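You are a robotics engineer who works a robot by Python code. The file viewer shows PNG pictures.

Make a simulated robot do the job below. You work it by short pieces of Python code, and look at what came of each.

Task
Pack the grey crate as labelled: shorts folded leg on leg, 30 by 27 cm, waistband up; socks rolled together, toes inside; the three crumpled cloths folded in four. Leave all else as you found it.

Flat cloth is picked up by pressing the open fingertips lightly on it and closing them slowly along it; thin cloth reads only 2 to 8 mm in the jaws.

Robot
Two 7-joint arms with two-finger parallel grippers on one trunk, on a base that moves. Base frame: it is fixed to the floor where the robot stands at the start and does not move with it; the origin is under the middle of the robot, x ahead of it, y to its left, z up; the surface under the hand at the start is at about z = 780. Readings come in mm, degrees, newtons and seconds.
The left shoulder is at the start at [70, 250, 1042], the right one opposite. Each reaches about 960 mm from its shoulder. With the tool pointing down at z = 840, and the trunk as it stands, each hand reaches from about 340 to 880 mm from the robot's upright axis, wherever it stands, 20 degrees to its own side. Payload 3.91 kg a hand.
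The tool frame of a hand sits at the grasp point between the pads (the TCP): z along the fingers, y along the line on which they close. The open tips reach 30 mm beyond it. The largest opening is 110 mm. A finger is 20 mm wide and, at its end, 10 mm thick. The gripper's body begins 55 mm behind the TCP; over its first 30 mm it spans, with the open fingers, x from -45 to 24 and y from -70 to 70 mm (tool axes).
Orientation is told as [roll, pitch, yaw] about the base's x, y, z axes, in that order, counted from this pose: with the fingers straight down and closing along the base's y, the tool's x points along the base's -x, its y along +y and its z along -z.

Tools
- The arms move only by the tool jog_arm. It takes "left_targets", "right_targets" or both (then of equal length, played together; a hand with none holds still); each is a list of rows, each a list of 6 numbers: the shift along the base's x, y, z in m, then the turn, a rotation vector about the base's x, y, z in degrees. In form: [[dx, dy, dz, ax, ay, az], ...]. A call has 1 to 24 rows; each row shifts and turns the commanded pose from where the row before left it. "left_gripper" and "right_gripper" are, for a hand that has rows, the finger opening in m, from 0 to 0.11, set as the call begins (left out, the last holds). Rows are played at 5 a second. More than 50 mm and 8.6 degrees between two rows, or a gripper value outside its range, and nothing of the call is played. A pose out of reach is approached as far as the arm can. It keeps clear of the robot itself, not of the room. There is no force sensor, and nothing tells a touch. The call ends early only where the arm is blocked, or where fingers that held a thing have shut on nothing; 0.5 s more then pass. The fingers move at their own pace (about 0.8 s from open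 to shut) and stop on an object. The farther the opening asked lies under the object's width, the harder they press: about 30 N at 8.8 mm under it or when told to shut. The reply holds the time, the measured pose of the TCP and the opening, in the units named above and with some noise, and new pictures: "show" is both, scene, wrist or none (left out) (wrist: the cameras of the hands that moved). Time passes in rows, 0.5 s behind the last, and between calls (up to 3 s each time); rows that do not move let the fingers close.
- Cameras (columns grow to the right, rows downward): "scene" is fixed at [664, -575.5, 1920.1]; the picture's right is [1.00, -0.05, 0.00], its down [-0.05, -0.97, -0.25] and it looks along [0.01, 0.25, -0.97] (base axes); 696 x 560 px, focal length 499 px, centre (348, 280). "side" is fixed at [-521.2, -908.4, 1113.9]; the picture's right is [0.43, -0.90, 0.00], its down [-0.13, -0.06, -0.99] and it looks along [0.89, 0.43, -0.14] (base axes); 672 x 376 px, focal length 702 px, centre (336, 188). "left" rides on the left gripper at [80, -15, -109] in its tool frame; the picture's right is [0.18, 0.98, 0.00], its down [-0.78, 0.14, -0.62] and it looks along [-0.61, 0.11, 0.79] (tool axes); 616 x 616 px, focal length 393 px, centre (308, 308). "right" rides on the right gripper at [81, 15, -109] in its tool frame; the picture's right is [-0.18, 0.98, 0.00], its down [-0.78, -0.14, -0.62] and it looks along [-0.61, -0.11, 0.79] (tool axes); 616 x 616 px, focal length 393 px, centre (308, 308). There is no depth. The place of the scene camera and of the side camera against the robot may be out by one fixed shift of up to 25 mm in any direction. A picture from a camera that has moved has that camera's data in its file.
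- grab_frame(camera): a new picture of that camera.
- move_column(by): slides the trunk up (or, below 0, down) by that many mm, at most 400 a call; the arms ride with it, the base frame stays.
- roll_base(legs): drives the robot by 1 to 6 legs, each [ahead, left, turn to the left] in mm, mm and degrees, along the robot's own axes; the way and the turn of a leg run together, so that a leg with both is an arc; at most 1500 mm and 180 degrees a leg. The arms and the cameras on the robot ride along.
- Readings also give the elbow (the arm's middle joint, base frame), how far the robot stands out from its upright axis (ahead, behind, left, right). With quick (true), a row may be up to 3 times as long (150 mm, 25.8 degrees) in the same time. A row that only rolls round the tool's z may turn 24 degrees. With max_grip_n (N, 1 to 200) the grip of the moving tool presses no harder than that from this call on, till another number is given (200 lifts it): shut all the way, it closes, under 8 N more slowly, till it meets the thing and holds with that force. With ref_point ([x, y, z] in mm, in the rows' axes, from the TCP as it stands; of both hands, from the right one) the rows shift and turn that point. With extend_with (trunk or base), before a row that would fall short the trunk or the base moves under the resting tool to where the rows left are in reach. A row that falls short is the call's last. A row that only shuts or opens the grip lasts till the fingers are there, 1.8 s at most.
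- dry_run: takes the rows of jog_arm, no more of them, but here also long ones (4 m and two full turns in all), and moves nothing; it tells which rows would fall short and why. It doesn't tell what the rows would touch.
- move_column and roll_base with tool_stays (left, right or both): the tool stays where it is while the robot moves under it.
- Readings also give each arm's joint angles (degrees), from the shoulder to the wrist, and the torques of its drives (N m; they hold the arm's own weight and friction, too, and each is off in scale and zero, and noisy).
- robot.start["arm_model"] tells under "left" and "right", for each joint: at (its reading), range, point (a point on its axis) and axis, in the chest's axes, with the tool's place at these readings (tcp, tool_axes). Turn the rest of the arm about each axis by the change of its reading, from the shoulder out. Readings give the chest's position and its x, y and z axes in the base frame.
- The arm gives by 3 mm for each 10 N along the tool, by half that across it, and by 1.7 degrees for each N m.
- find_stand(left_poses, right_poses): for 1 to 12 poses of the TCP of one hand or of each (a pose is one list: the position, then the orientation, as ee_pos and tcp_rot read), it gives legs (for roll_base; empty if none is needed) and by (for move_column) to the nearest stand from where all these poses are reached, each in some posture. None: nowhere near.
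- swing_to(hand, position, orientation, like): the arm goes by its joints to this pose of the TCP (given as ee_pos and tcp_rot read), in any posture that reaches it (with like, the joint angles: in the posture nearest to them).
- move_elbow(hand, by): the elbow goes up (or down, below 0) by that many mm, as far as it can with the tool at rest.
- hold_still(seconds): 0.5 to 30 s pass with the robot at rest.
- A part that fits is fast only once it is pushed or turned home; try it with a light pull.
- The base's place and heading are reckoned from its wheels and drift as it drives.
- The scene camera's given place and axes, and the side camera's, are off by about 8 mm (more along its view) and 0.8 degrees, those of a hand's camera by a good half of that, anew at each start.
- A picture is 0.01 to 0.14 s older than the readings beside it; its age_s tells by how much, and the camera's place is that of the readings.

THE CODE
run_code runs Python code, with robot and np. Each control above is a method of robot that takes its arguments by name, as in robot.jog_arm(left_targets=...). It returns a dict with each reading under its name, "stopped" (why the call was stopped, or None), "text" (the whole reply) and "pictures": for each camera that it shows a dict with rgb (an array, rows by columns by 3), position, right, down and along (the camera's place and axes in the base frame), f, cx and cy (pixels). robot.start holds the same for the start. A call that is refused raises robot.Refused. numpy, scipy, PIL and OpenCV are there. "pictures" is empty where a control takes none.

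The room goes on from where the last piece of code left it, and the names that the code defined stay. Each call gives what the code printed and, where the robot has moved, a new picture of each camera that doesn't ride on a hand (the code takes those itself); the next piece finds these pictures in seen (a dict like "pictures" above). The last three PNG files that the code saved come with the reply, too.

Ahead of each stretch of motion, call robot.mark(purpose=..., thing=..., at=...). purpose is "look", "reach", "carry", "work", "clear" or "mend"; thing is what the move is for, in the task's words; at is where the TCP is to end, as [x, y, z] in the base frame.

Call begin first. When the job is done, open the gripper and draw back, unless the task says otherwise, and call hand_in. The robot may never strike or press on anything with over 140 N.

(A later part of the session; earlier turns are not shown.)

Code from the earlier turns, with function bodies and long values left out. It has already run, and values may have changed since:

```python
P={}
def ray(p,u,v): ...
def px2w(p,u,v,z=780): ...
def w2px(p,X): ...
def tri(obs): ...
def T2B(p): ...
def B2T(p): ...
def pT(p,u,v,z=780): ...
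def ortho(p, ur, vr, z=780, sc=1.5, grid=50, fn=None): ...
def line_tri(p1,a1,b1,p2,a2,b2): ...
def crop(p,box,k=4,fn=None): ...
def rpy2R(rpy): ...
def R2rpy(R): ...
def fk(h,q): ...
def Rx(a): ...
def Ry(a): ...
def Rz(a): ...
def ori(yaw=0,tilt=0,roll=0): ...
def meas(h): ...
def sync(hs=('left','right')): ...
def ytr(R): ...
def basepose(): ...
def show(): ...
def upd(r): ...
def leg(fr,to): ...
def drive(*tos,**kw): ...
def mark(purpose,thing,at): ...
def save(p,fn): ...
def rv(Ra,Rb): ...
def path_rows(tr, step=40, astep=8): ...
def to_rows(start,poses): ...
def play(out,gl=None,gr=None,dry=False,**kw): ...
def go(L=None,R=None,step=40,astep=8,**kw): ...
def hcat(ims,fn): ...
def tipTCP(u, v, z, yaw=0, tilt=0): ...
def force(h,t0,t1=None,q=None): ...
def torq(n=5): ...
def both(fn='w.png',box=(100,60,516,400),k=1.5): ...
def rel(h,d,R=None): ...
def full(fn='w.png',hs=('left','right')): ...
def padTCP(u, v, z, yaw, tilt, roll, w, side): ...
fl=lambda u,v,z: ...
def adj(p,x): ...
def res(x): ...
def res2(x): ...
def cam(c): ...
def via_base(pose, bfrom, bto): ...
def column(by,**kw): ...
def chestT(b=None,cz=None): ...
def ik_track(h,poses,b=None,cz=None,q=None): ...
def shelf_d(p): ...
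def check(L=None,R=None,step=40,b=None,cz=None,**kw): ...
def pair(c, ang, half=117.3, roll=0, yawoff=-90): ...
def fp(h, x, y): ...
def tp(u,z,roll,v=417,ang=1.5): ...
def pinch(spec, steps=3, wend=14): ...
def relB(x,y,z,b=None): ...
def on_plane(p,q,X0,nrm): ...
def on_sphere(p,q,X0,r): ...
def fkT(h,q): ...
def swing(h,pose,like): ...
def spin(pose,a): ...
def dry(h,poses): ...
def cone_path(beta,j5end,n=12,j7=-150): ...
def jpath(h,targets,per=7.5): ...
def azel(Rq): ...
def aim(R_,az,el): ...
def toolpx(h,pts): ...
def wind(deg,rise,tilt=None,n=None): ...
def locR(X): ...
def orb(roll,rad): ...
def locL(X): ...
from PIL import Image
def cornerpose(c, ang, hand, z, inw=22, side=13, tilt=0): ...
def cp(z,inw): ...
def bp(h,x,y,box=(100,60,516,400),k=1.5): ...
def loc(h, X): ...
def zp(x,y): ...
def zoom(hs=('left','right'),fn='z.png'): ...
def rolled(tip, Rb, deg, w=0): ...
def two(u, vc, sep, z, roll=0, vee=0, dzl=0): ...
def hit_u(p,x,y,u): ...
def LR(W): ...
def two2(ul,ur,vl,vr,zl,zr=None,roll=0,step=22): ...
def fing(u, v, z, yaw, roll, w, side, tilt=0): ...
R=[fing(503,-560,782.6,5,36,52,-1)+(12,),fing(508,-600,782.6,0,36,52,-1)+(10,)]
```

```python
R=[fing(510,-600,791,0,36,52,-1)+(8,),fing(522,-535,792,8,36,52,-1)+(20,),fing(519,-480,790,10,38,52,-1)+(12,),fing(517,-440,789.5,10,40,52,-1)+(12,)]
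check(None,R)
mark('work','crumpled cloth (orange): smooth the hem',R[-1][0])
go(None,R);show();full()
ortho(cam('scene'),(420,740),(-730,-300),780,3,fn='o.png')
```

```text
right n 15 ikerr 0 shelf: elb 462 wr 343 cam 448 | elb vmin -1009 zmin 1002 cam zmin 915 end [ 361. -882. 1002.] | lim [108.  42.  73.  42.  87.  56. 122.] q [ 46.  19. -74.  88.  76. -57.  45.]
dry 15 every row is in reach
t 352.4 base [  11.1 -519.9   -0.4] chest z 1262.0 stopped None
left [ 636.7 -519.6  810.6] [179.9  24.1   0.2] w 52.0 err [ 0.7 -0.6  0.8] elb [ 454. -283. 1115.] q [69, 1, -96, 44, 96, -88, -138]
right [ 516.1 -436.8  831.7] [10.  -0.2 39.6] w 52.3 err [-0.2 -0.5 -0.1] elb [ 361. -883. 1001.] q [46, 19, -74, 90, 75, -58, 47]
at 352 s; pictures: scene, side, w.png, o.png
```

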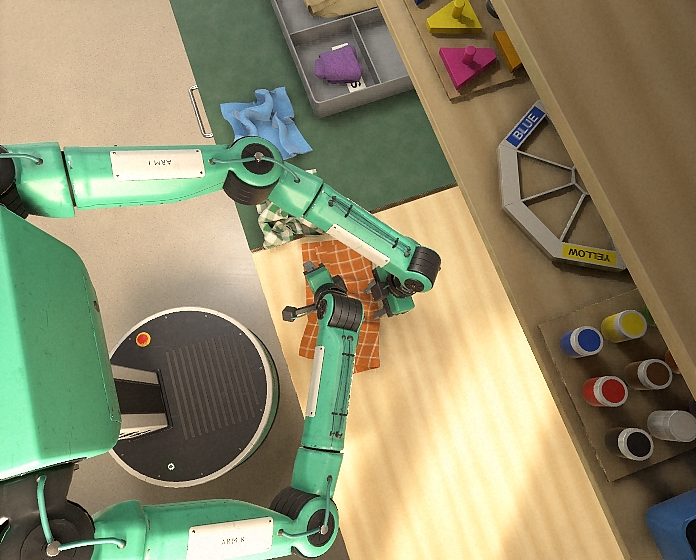

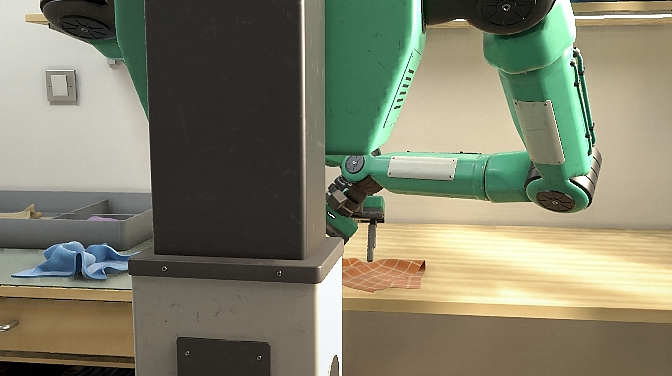

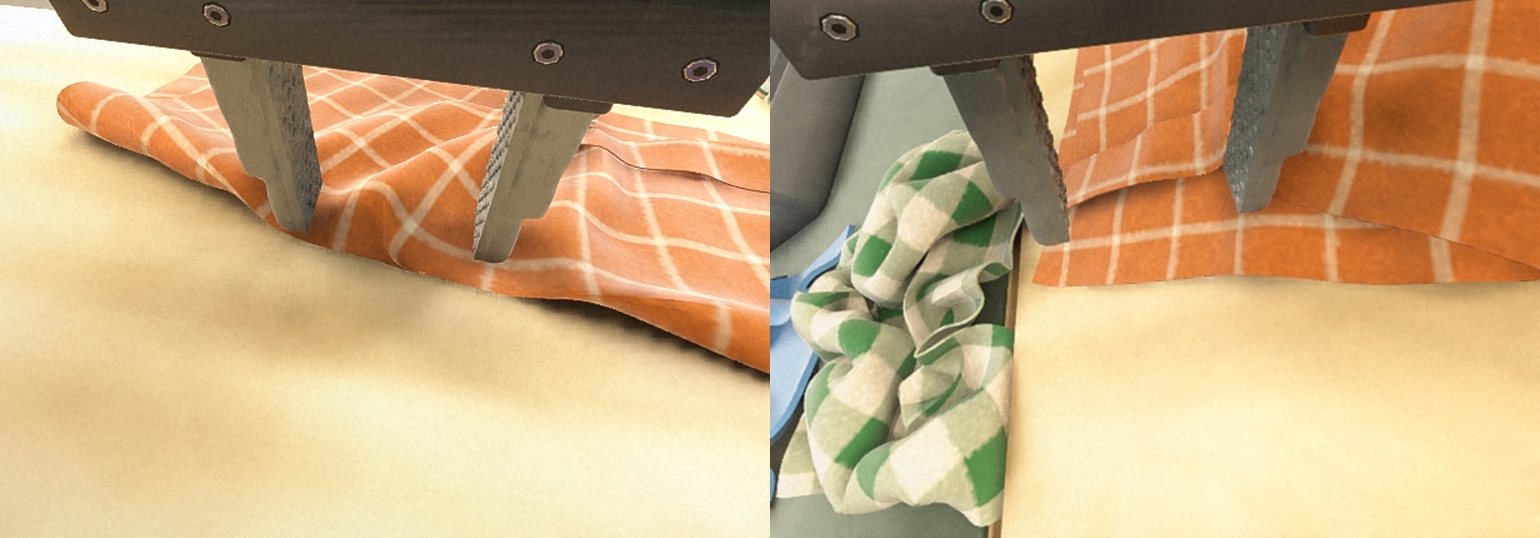

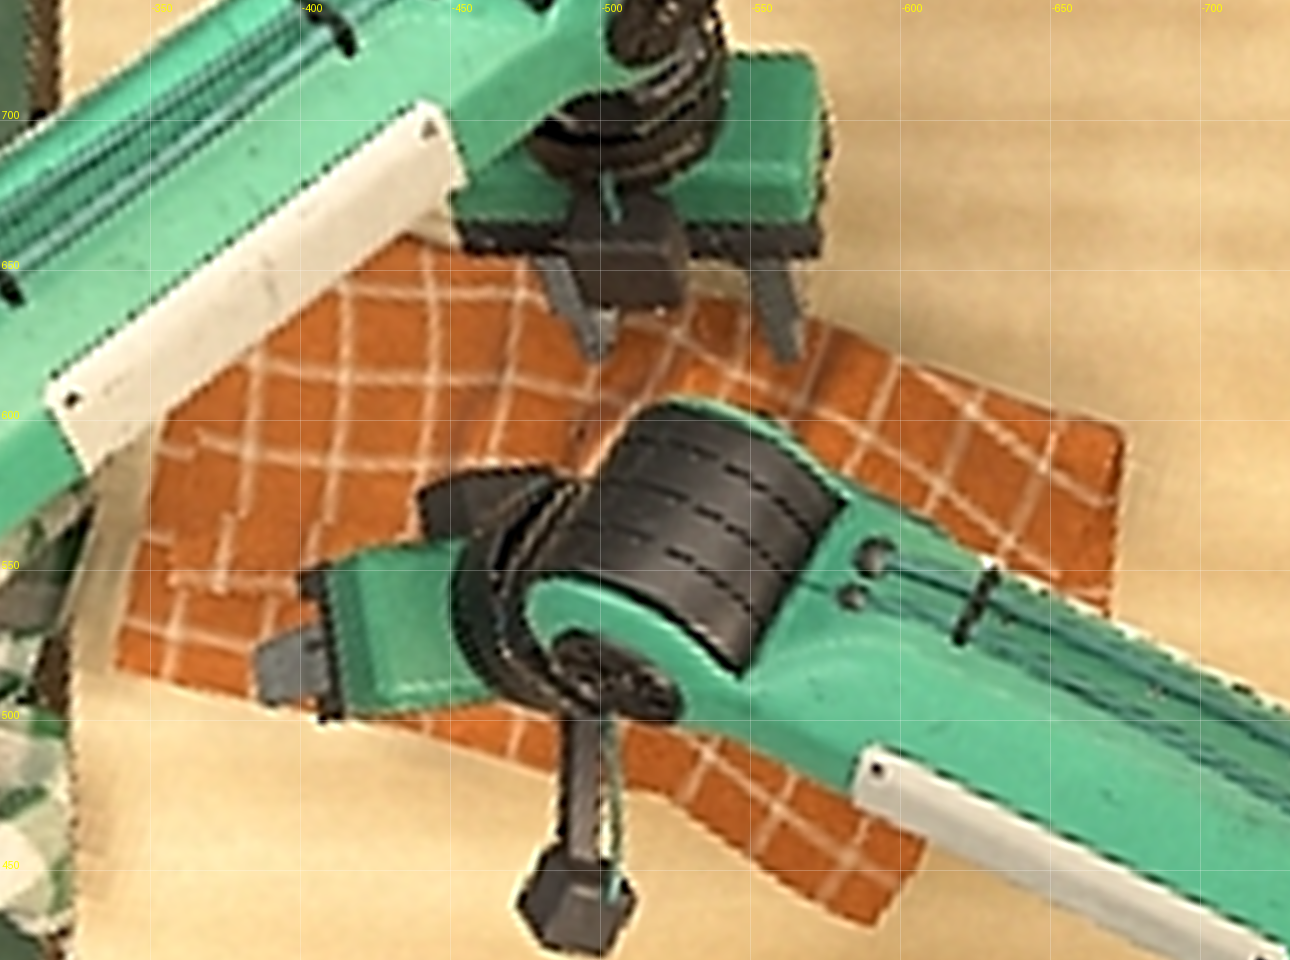

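```python
L=[tipTCP(636,-515,820,-180,20)+(20,),tipTCP(610,-420,860,-140,6),tipTCP(545,-350,850,-100,0)]
R=[fing(517,-455,830,10,34,52,-1)+(20,),tipTCP(500,-580,860,45,0),tipTCP(500,-665,850,75,0)]
check(L,R)
mark('mend','crumpled cloth (orange): upper layer dragged askew',L[-1][0])
go(L,R,gl=44,gr=44);show();full()
ortho(cam('scene'),(400,720),(-730,-300),780,3,fn='o.png')
hcat([ortho(P['left'],(440,640),(-480,-300),780,3.5,grid=20),ortho(P['right'],(410,610),(-710,-530),780,3.5,grid=20)],'o2.png')
```

```text
left n 16 ikerr 0 shelf: elb 304 wr 218 cam 279 | elb vmin -275 zmin 1122 cam zmin 893 end [ 391.  -30. 1174.] | lim [94. 26. 48. 40. 68. 28. 36.] q [ 74.  40. -99. 104.  73. -75. -33.]
right n 16 ikerr 0 shelf: elb 366 wr 294 cam 379 | elb vmin -1008 zmin 1008 cam zmin 931 end [  377. -1008.  1137.] | lim [103.  42.  54.  34.  89.  28. 118.] q [ 67.  39. -93. 110.  67. -81.  -2.]
dry 16 every row is in reach
t 356.2 base [  11.1 -519.9   -0.4] chest z 1262.3 stopped None
left [ 545.8 -349.4  879.4] [-100.2    0.2    0.1] w 45.0 err [ 0.8  0.6 -0.6] elb [ 392.  -29. 1181.] q [76, 40, -101, 105, 74, -73, -32]
right [ 500.1 -665.2  878.8] [75.1 -0.  -0.3] w 44.3 err [ 0.1 -0.2 -1.2] elb [  374. -1010.  1136.] q [67, 39, -92, 111, 66, -81, -1]
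at 356 s; pictures: scene, side, w.png, o.png, o2.png
```

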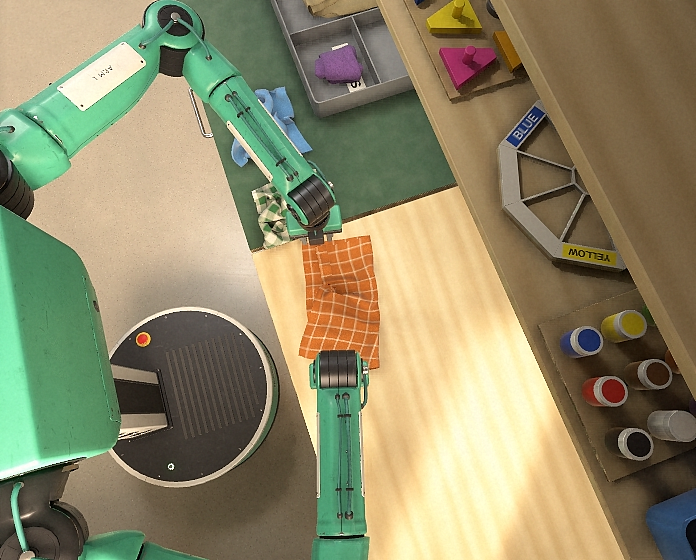

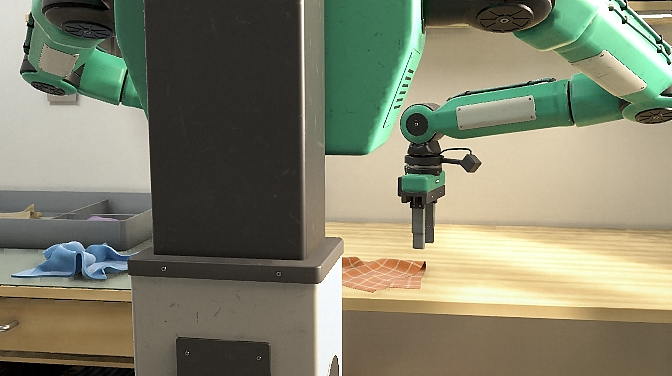

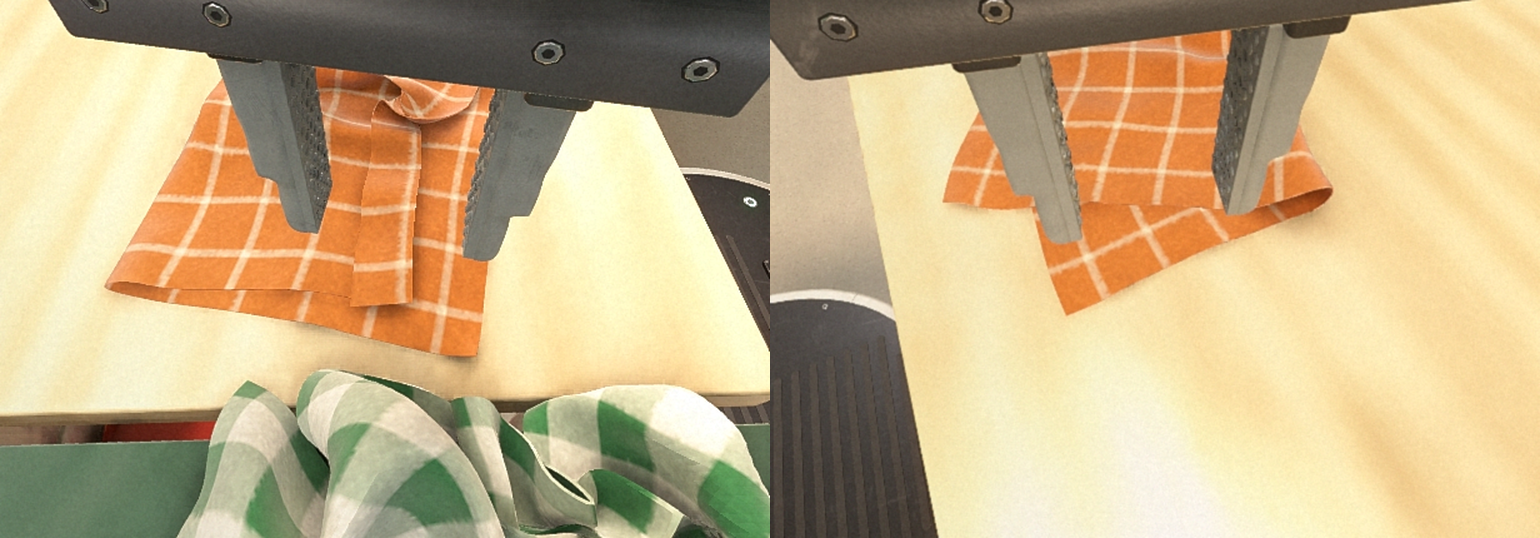

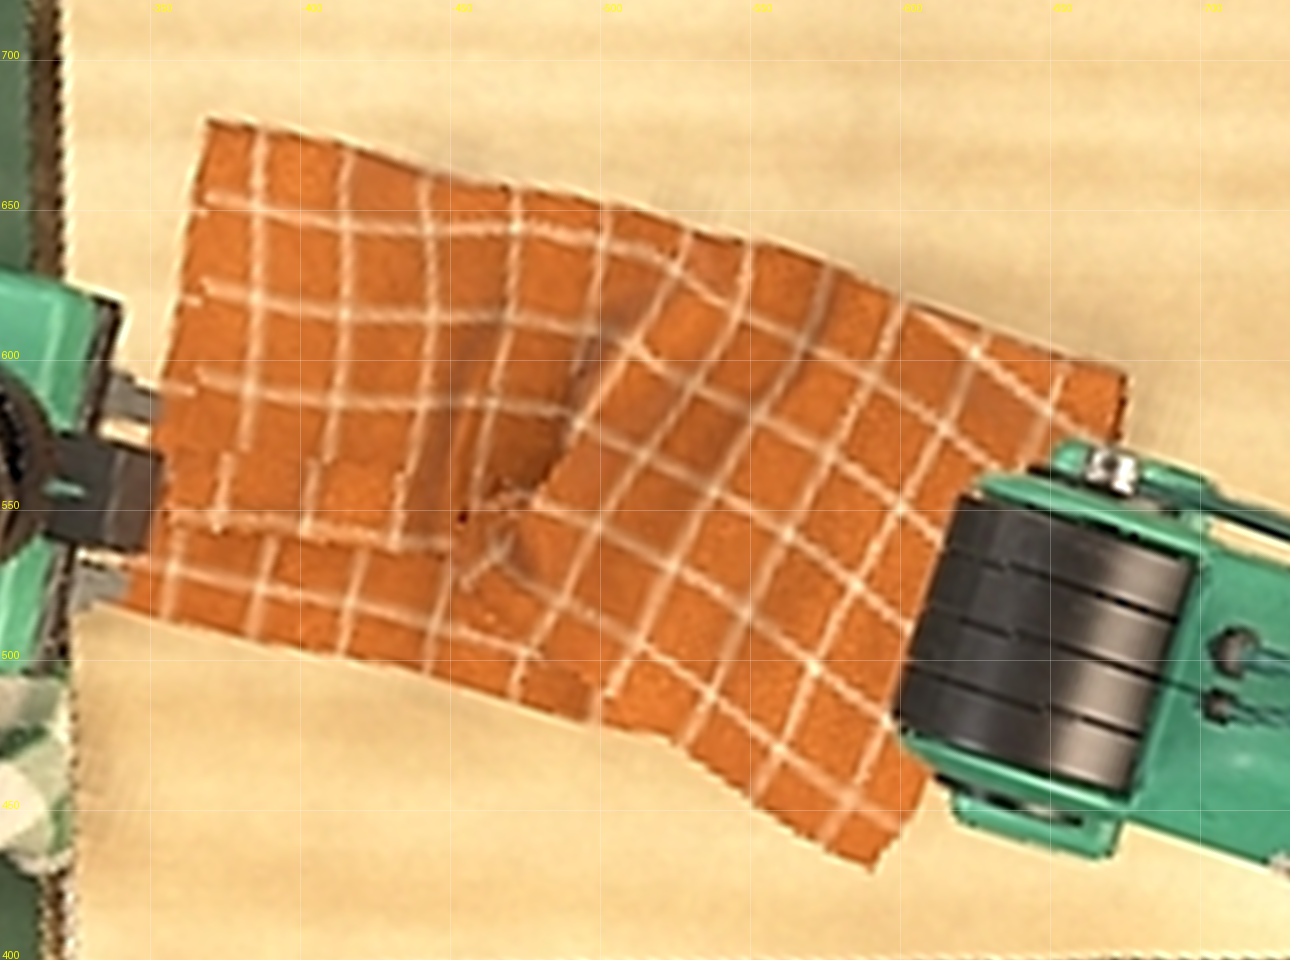

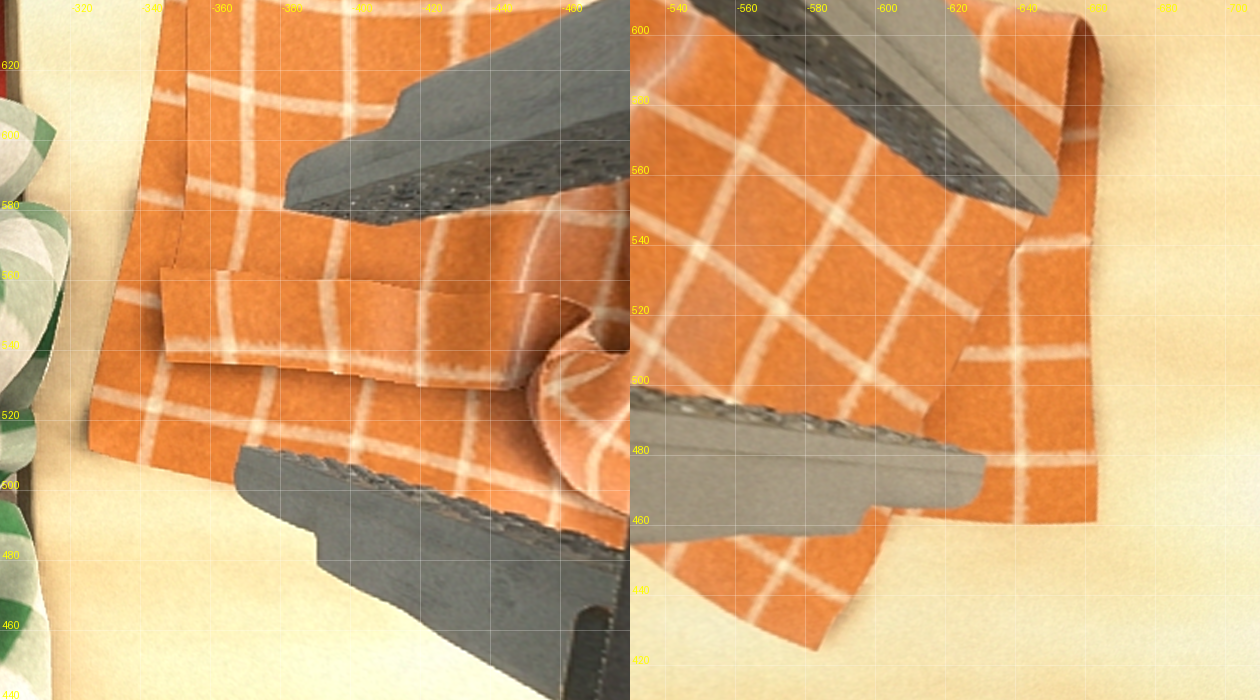

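```python
pl=np.array([511.5,-325.5])+28*np.array([.978,-.208])+1.0*np.array([-.208,-.978])
pr=np.array([461+29,-663.5+12])
L=[tipTCP(*pl,800,-95)+(20,),tipTCP(*pl,776.8,-95)+(8,)];R=[tipTCP(*pr,800,89)+(20,),tipTCP(*pr,776.8,89)+(8,)]
mark('reach','crumpled cloth (orange), near corners',L[-1][0])
go(L,R,gl=40,gr=42);show();both()
```

```text
t 357.9 base [  11.1 -519.9   -0.4] chest z 1263.7 stopped None
left [ 538.4 -331.5  808.6] [-95.2   0.4   0.2] w 40.0 err [-0.3  0.8  1.8] elb [ 380.  -28. 1150.] q [70, 40, -104, 100, 68, -67, -29]
right [ 490.4 -650.8  810.2] [88.9 -0.  -0.2] w 41.3 err [0.4 0.7 3.4] elb [ 377. -988. 1109.] q [63, 36, -97, 105, 61, -74, -14]
at 358 s; pictures: scene, side, w.png
```

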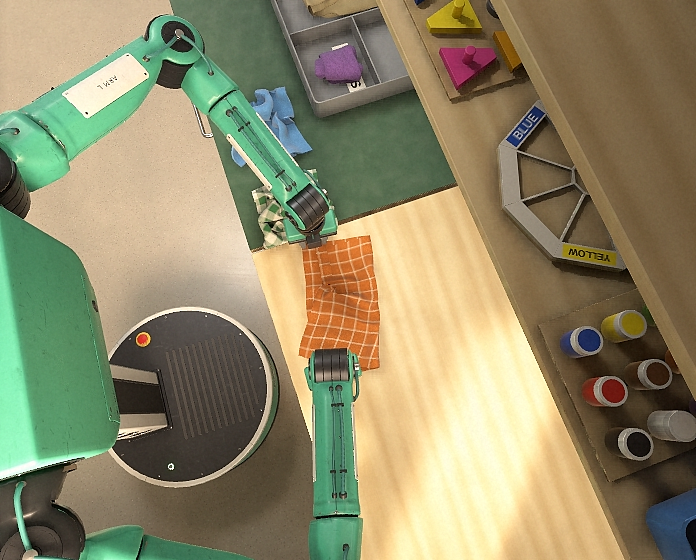

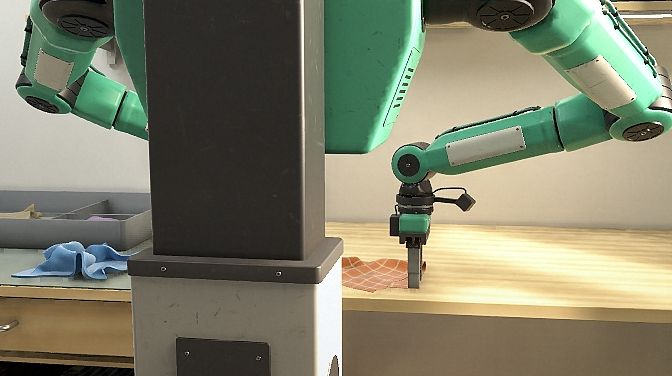

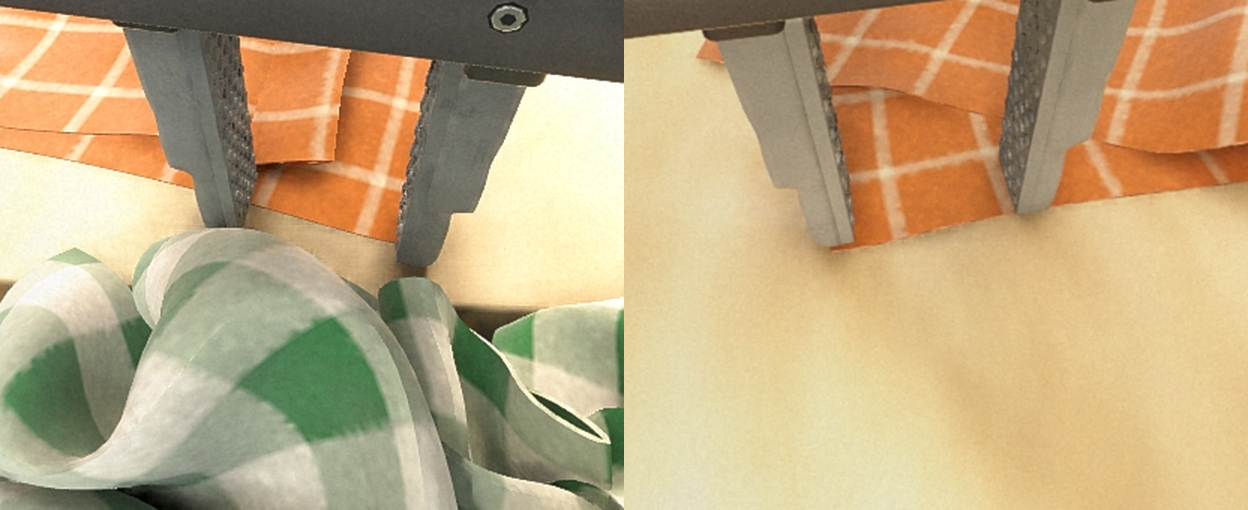

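```python
def hold(gl=None,gr=None,dzl=0,dzr=0):
    go([rel('left',(0,0,dzl))] if gl is not None else None,[rel('right',(0,0,dzr))] if gr is not None else None,gl=gl,gr=gr)
hold(28,28,0,1.0);zoom();show()
```

```text
t 358.8 base [  11.1 -519.9   -0.4] chest z 1263.4 stopped None
left [ 538.9 -332.2  808.8] [-95.3  -0.    0. ] w 27.4 err [0.2 0.1 2. ] elb [ 382.  -30. 1149.] q [70, 40, -104, 100, 69, -67, -29]
right [ 490.2 -650.3  810.2] [89.  -0.  -0.2] w 27.0 err [0.2 1.2 2.4] elb [ 377. -988. 1109.] q [63, 36, -97, 106, 61, -74, -14]
at 359 s; pictures: scene, side, z.png
```

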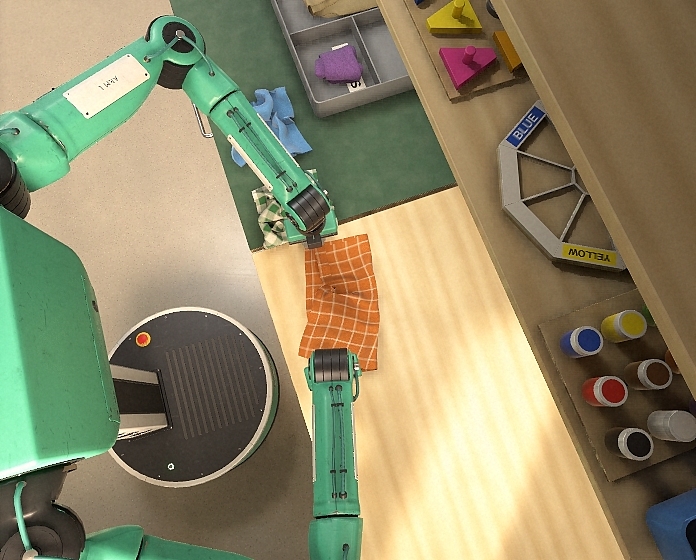

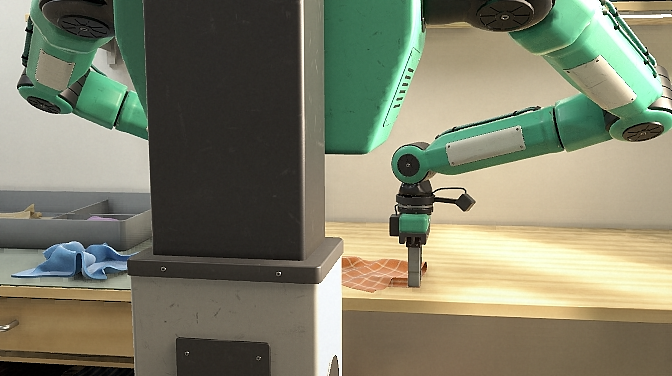

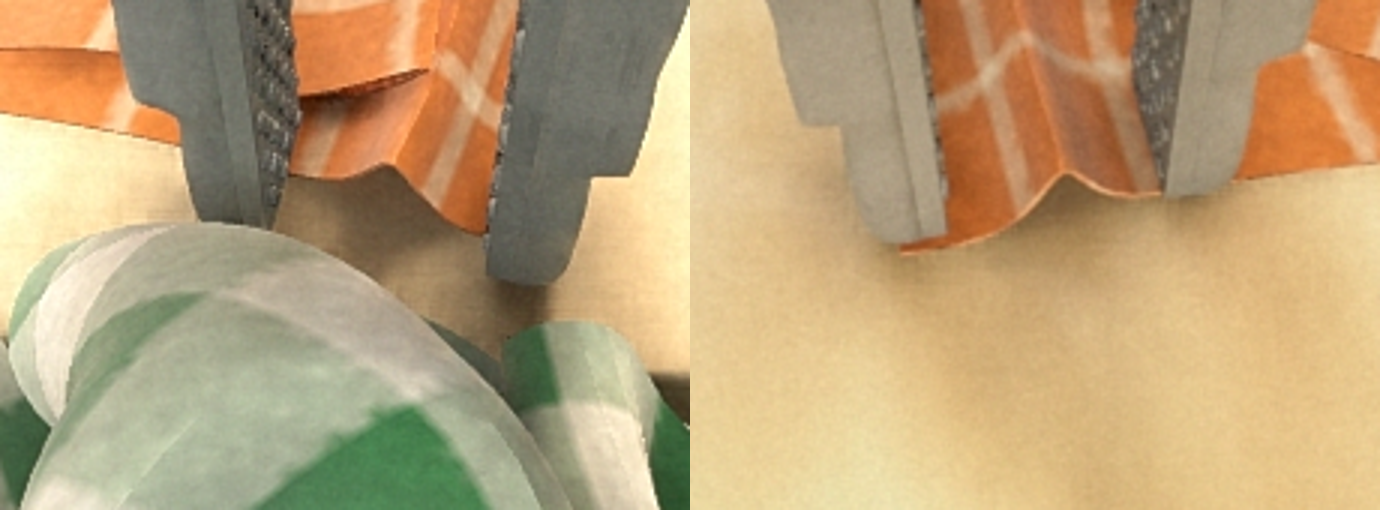

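```python
hold(14,14);hold(0,0);zoom();show()
W=[two2(560,520,-345,-645,830,830,0,20),two2(610,600,-372,-675,940,940,5,30),two2(680,680,-385,-695,1040,1040,17,30),two2(730,730,-385,-695,1103,1103,26,25)]
check(*LR(W))
```

```text
t 361.3 base [  11.1 -519.9   -0.4] chest z 1263.4 stopped None
left [ 539.  -332.   808.8] [-95.3  -0.    0.1] w 1.8 err [0.3 0.3 2. ] elb [ 382.  -30. 1149.] q [70, 40, -104, 100, 69, -67, -29]
right [ 490.1 -650.6  810.3] [89.  -0.1 -0.4] w 2.2 err [0.1 0.9 2.5] elb [ 377. -988. 1108.] q [63, 36, -97, 106, 61, -75, -14]
left n 18 ikerr 0 shelf: elb 311 wr 108 cam 80 | elb vmin -75 zmin 1153 cam zmin 929 end [ 431.  -75. 1291.] | lim [ 76.  56.  44.  44.  86.  35. 144.] q [ 94.  33. -91.  92.  71. -79. -28.]
right n 18 ikerr 0 shelf: elb 328 wr 108 cam 80 | elb vmin -1001 zmin 1114 cam zmin 930 end [ 414. -991. 1263.] | lim [ 81.  58.  50.  39.  90.  31. 139.] q [ 89.  36. -84.  93.  68. -81. -33.]
dry 18 every row is in reach
at 361 s; pictures: scene, side, z.png
```

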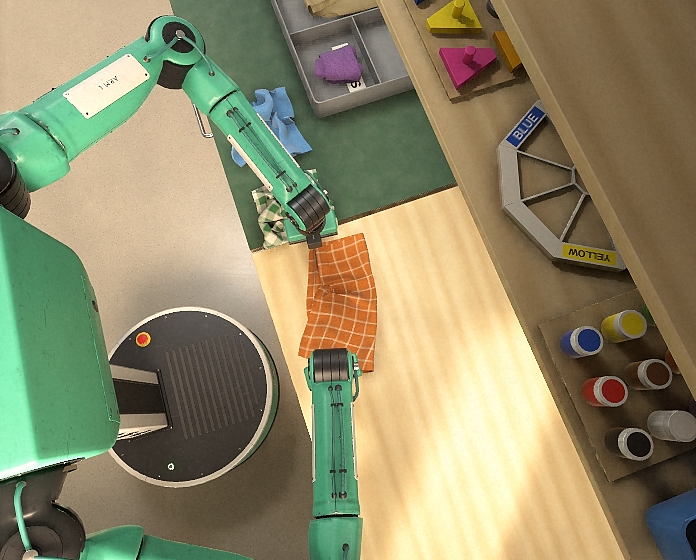

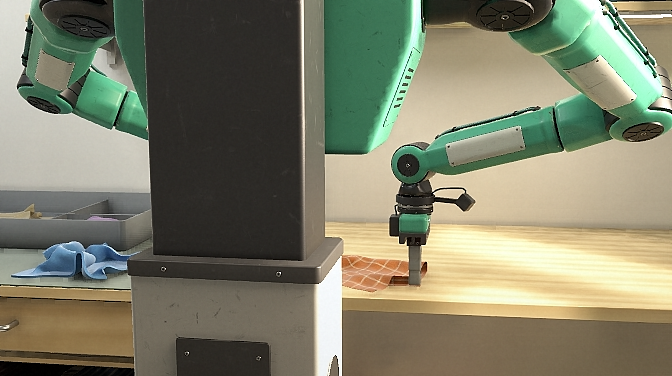

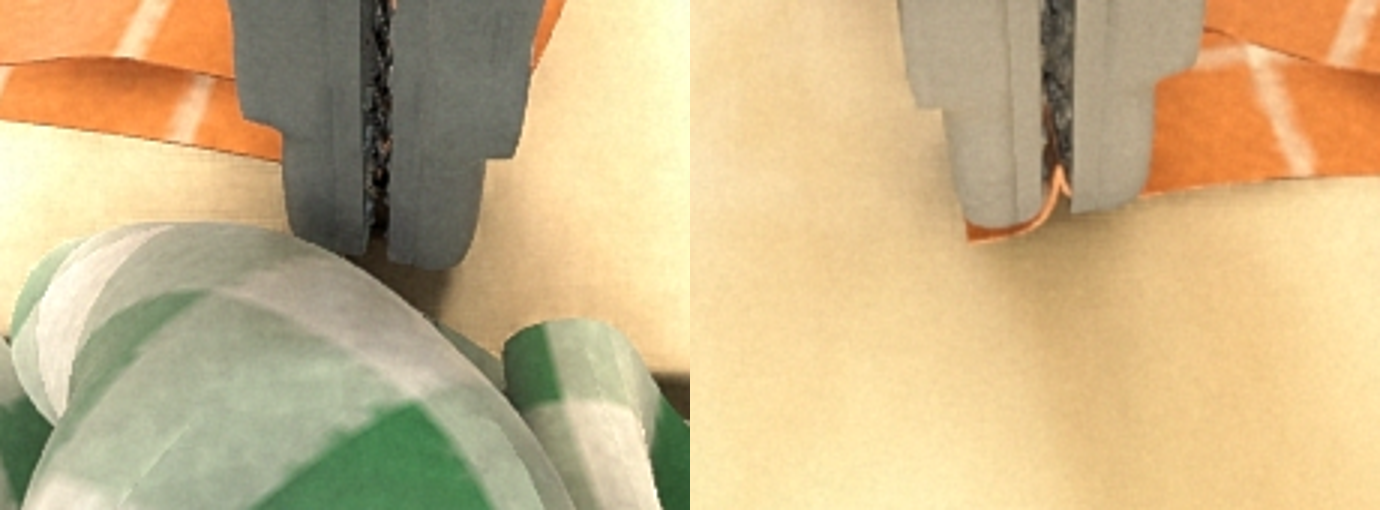

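```python
W=[two2(545,510,-340,-652,830,830,0,20),two2(560,550,-365,-681,940,940,0,30),two2(610,610,-378,-694,1050,1050,12,30),two2(680,680,-378,-694,1120,1120,30,25)]
mark('mend','crumpled cloth (orange): lay out again',W[-1][0][0])
go(*LR(W));show();full()
ps=cam('side')
Image.fromarray(ps['rgb']).crop((310,70,470,290)).resize((800,1100),Image.BICUBIC).save('z.png')
ortho(cam('scene'),(520,800),(-760,-300),900,3,fn='o.png')
```

```text
t 365.9 base [  11.1 -519.9   -0.4] chest z 1263.1 stopped None
left [ 664.5 -377.2 1145.5] [-90.4   0.1  30.1] w 1.8 err [-0.5  0.8 -0.5] elb [ 408.  -39. 1298.] q [96, 38, -90, 106, 67, -81, -20]
right [ 665.7 -693.7 1145.5] [ 90.  -0. -30.] w 2.1 err [ 0.7  0.3 -0.5] elb [  393. -1019.  1269.] q [90, 41, -83, 106, 65, -84, -25]
at 368 s; pictures: scene, side, w.png, z.png, o.png
```

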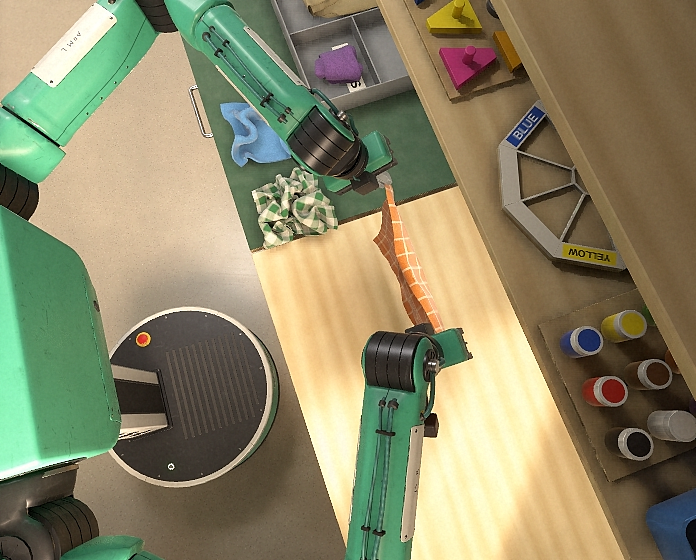

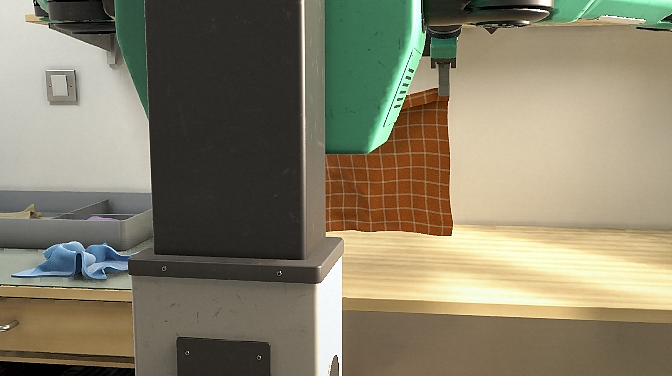

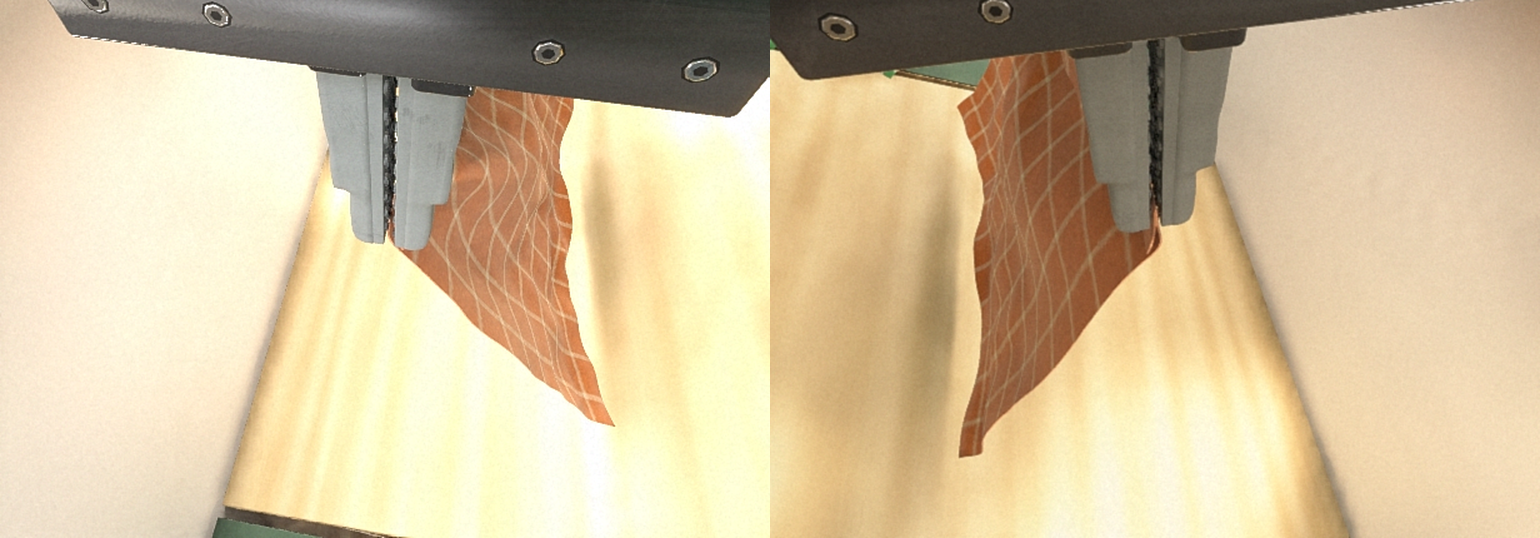

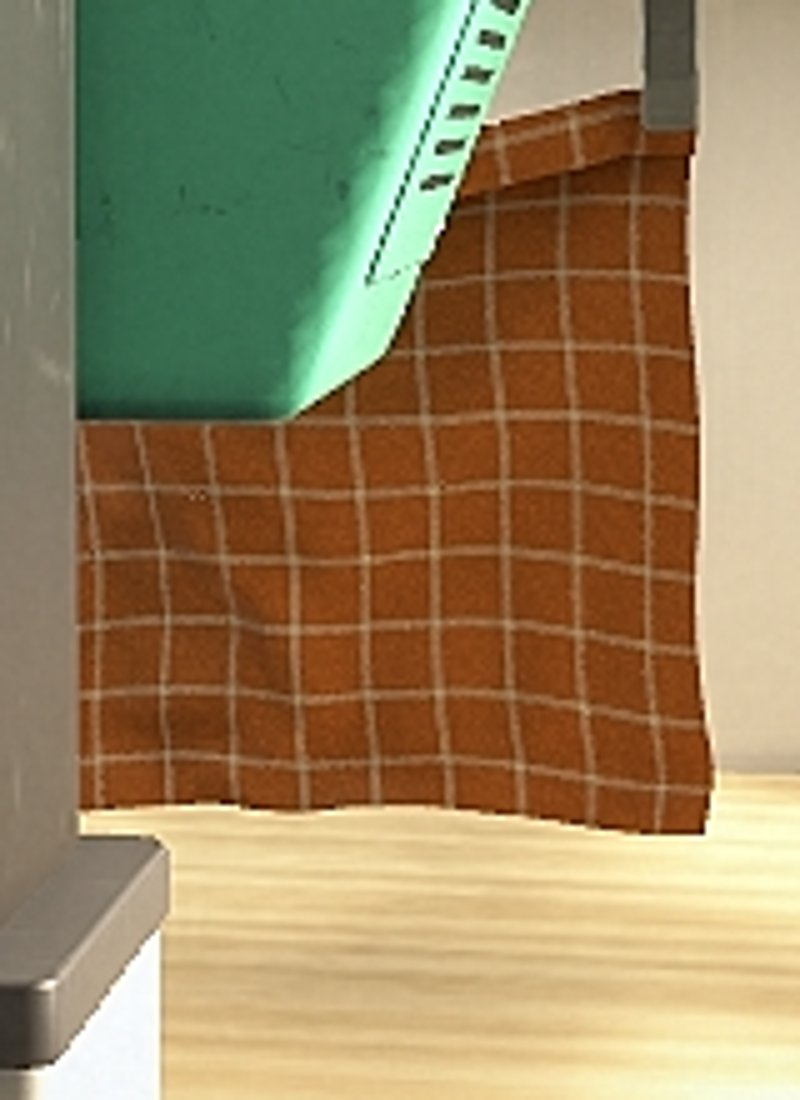

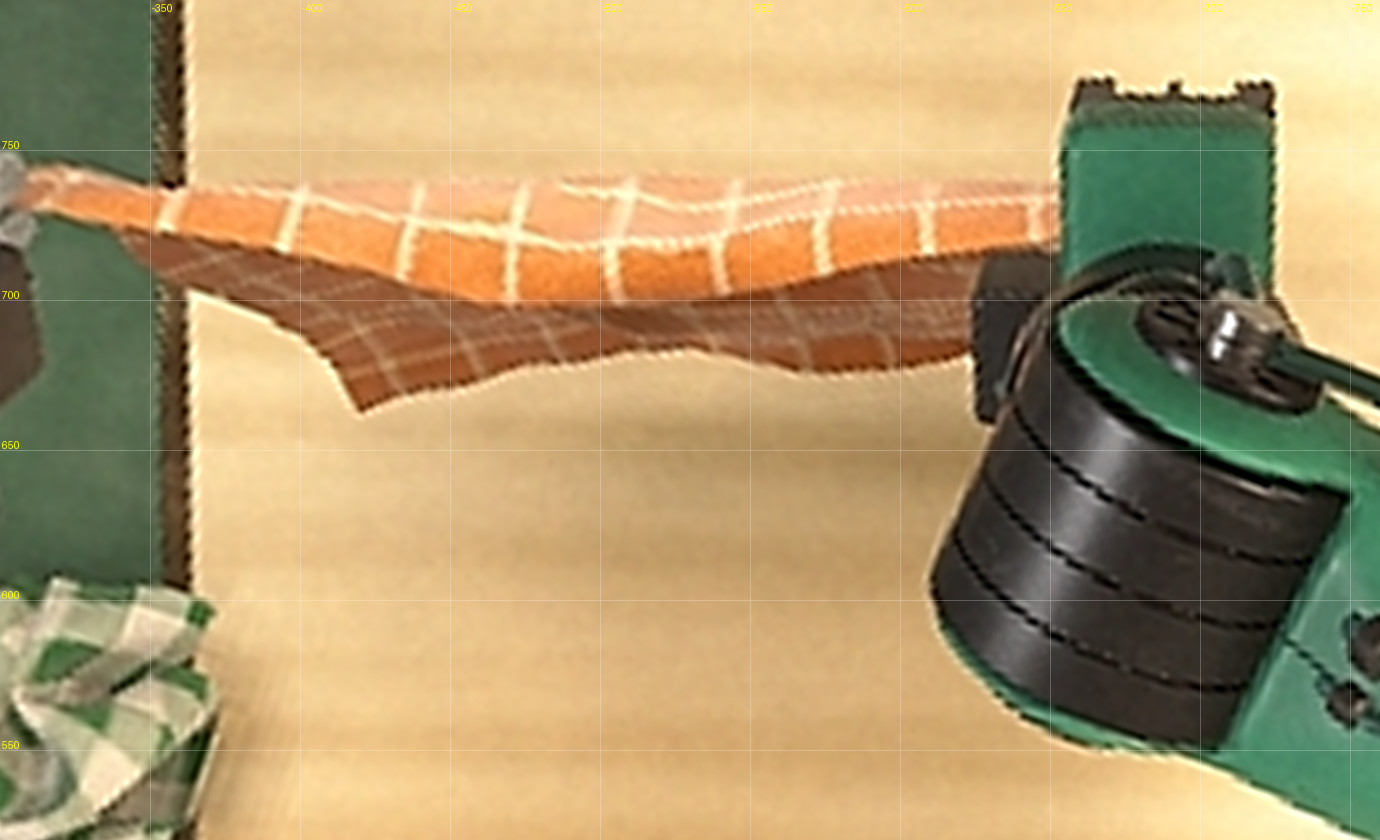

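```python
W=[two2(730,730,-378,-696,1100,1100,41,20),two2(718,718,-378,-696,1076,1076,36,18),two2(600,600,-377,-697,960,960,8,28),two2(510,510,-377,-697,865,865,-18,25),two2(462,462,-377,-697,806,806,-34,16)]
check(*LR(W))
```

```text
left n 21 ikerr 0 shelf: elb 325 wr 153 cam 118 | elb vmin -82 zmin 1128 cam zmin 921 end [ 409.  -82. 1128.] | lim [ 75.  54.  47.  40.  64.  28. 138.] q [  68.   31. -100.   88.  100.  -87.  -34.]
right n 21 ikerr 0 shelf: elb 345 wr 154 cam 118 | elb vmin -1019 zmin 1114 cam zmin 921 end [ 384. -982. 1114.] | lim [ 81.  57.  53.  39.  67.  24. 135.] q [ 64.  34. -94.  88.  97. -91. -37.]
dry 21 every row is in reach
at 368 s; pictures: scene, side
```

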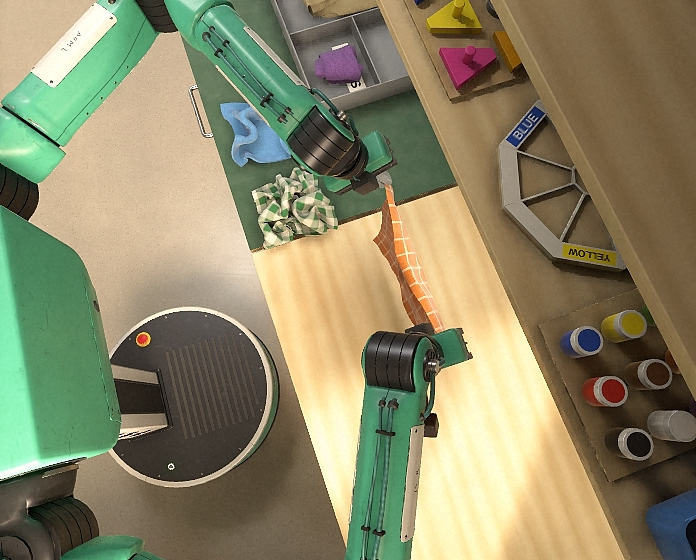

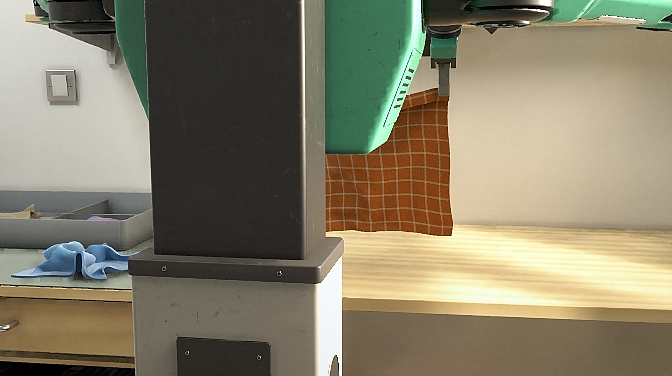

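```python
W=[two2(735,735,-378,-696,1098,1098,43,20),two2(698,698,-378,-696,1066,1066,33,14),two2(595,595,-377,-697,962,962,8,28),two2(502,502,-377,-697,865,865,-18,25),two2(452,452,-377,-697,807,807,-34,16)]
mark('work','crumpled cloth (orange): lay out flat',W[-1][0][0])
go(*LR(W));show();full()
ortho(cam('scene'),(400,780),(-760,-330),780,2.6,fn='o.png')
```

```text
t 372.5 base [  11.1 -519.9   -0.4] chest z 1263.1 stopped None
left [ 468.2 -376.8  830.9] [-89.9   0.1 -34.1] w 1.8 err [-0.6  0.2 -1. ] elb [ 405.  -74. 1128.] q [68, 32, -100, 91, 100, -86, -32]
right [ 468.3 -697.1  830.9] [90.1  0.2 33.9] w 2.2 err [-0.5 -0.1 -1. ] elb [ 378. -991. 1112.] q [63, 36, -93, 92, 96, -91, -35]
at 373 s; pictures: scene, side, w.png, o.png
```

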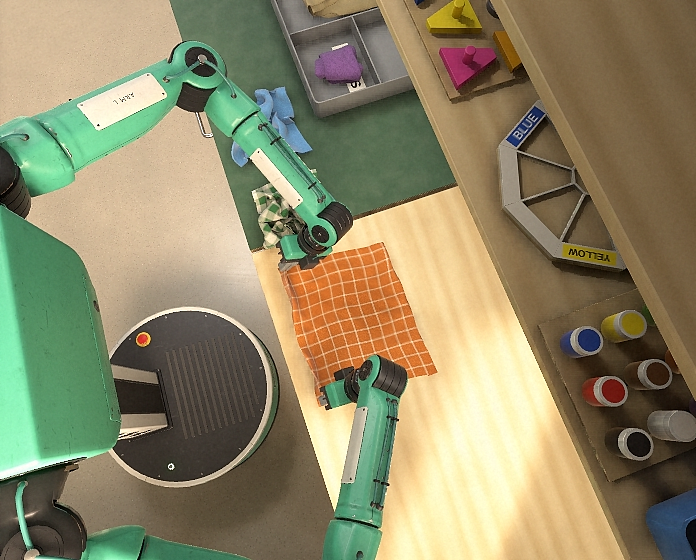

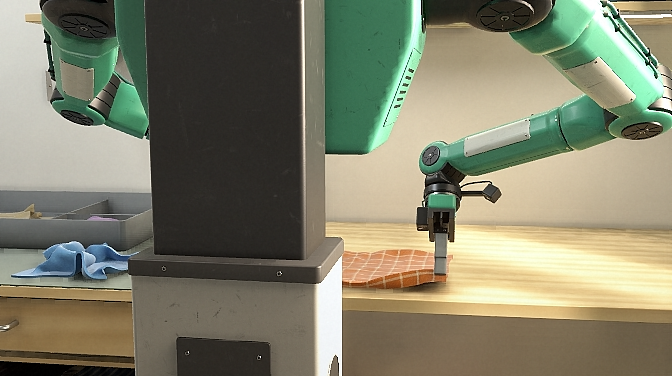

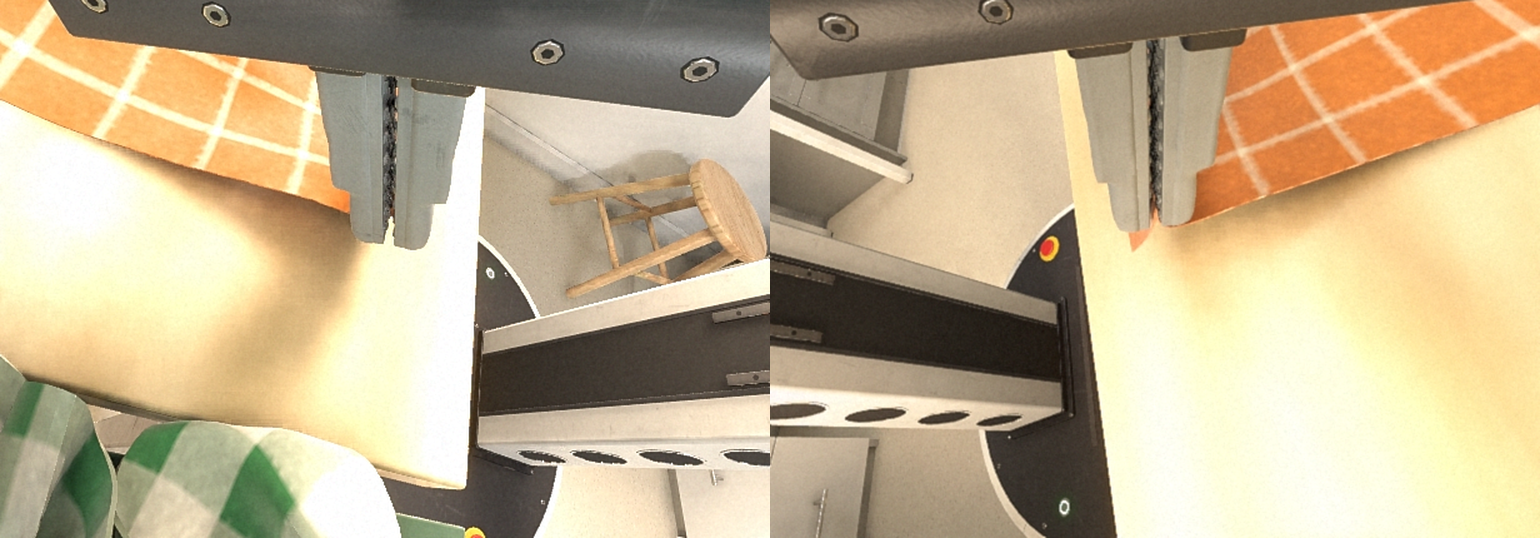

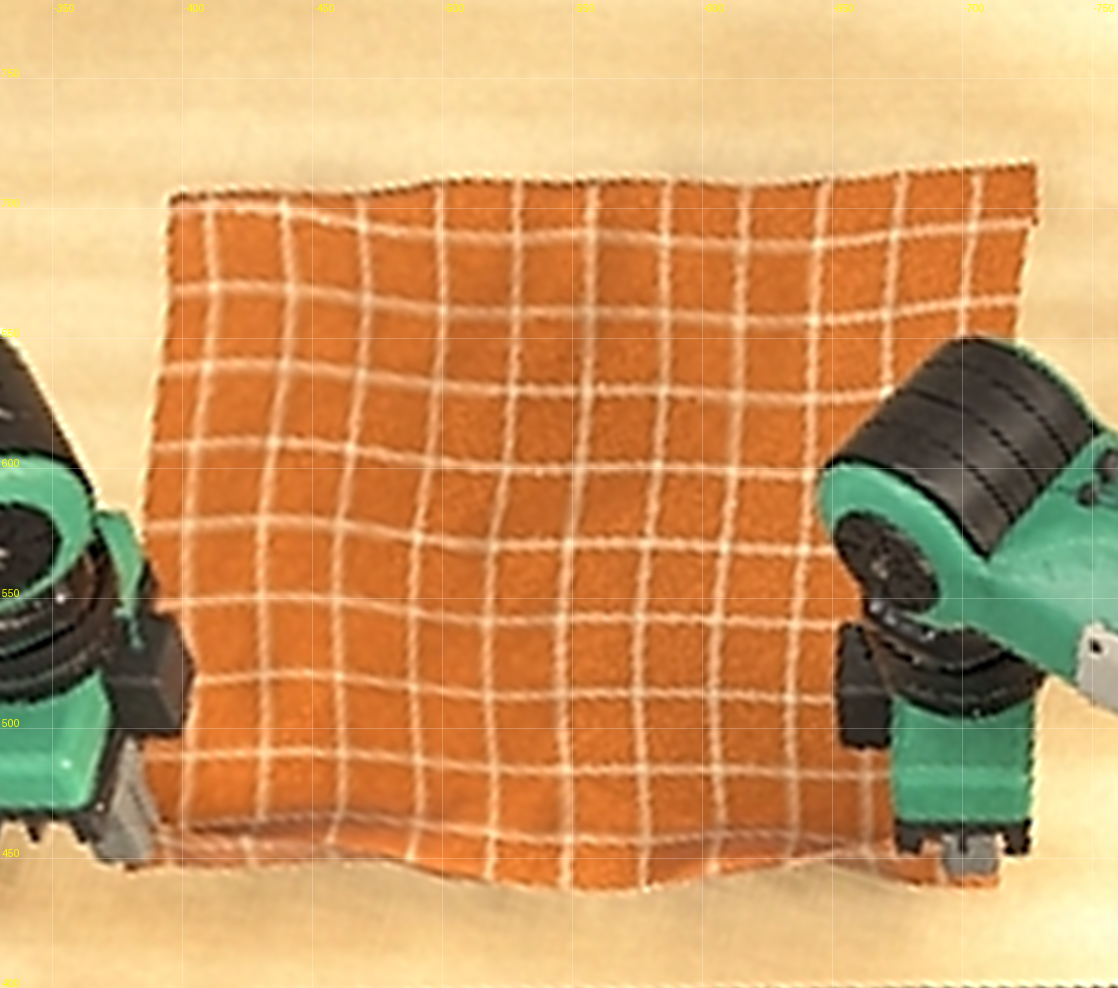

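```python
mark('clear','crumpled cloth (orange)',(470,-385,860))
W=[two2(440,440,-377,-697,803,803,-30,8)];go(*LR(W))
W=[two2(440,440,-377,-697,806,806,-28,3),two2(440,440,-377,-697,808,808,-26,3),two2(470,470,-385,-690,845,845,-12,20),two2(543,538,-412,-672,825,825,0,25)]
go(*LR(W),gl=48,gr=48);show();full()
ortho(cam('scene'),(380,760),(-760,-330),780,2.6,fn='o.png')
hcat([ortho(P['left'],(400,720),(-520,-340),780,3,grid=20),ortho(P['right'],(400,720),(-740,-560),780,3,grid=20)],'o2.png')
```

```text
t 375.8 base [  11.1 -519.9   -0.4] chest z 1262.7 stopped None
left [ 541.8 -412.1  855.1] [-90.1  -0.    0.2] w 47.7 err [-1.2 -0.1  0.1] elb [ 418.  -79. 1157.] q [73, 32, -101, 101, 71, -74, -17]
right [ 538.2 -672.4  854.8] [90.   0.1 -0.2] w 47.8 err [ 0.2 -0.4 -0.2] elb [ 385. -999. 1140.] q [68, 37, -95, 103, 68, -76, -22]
at 376 s; pictures: scene, side, w.png, o.png, o2.png
```

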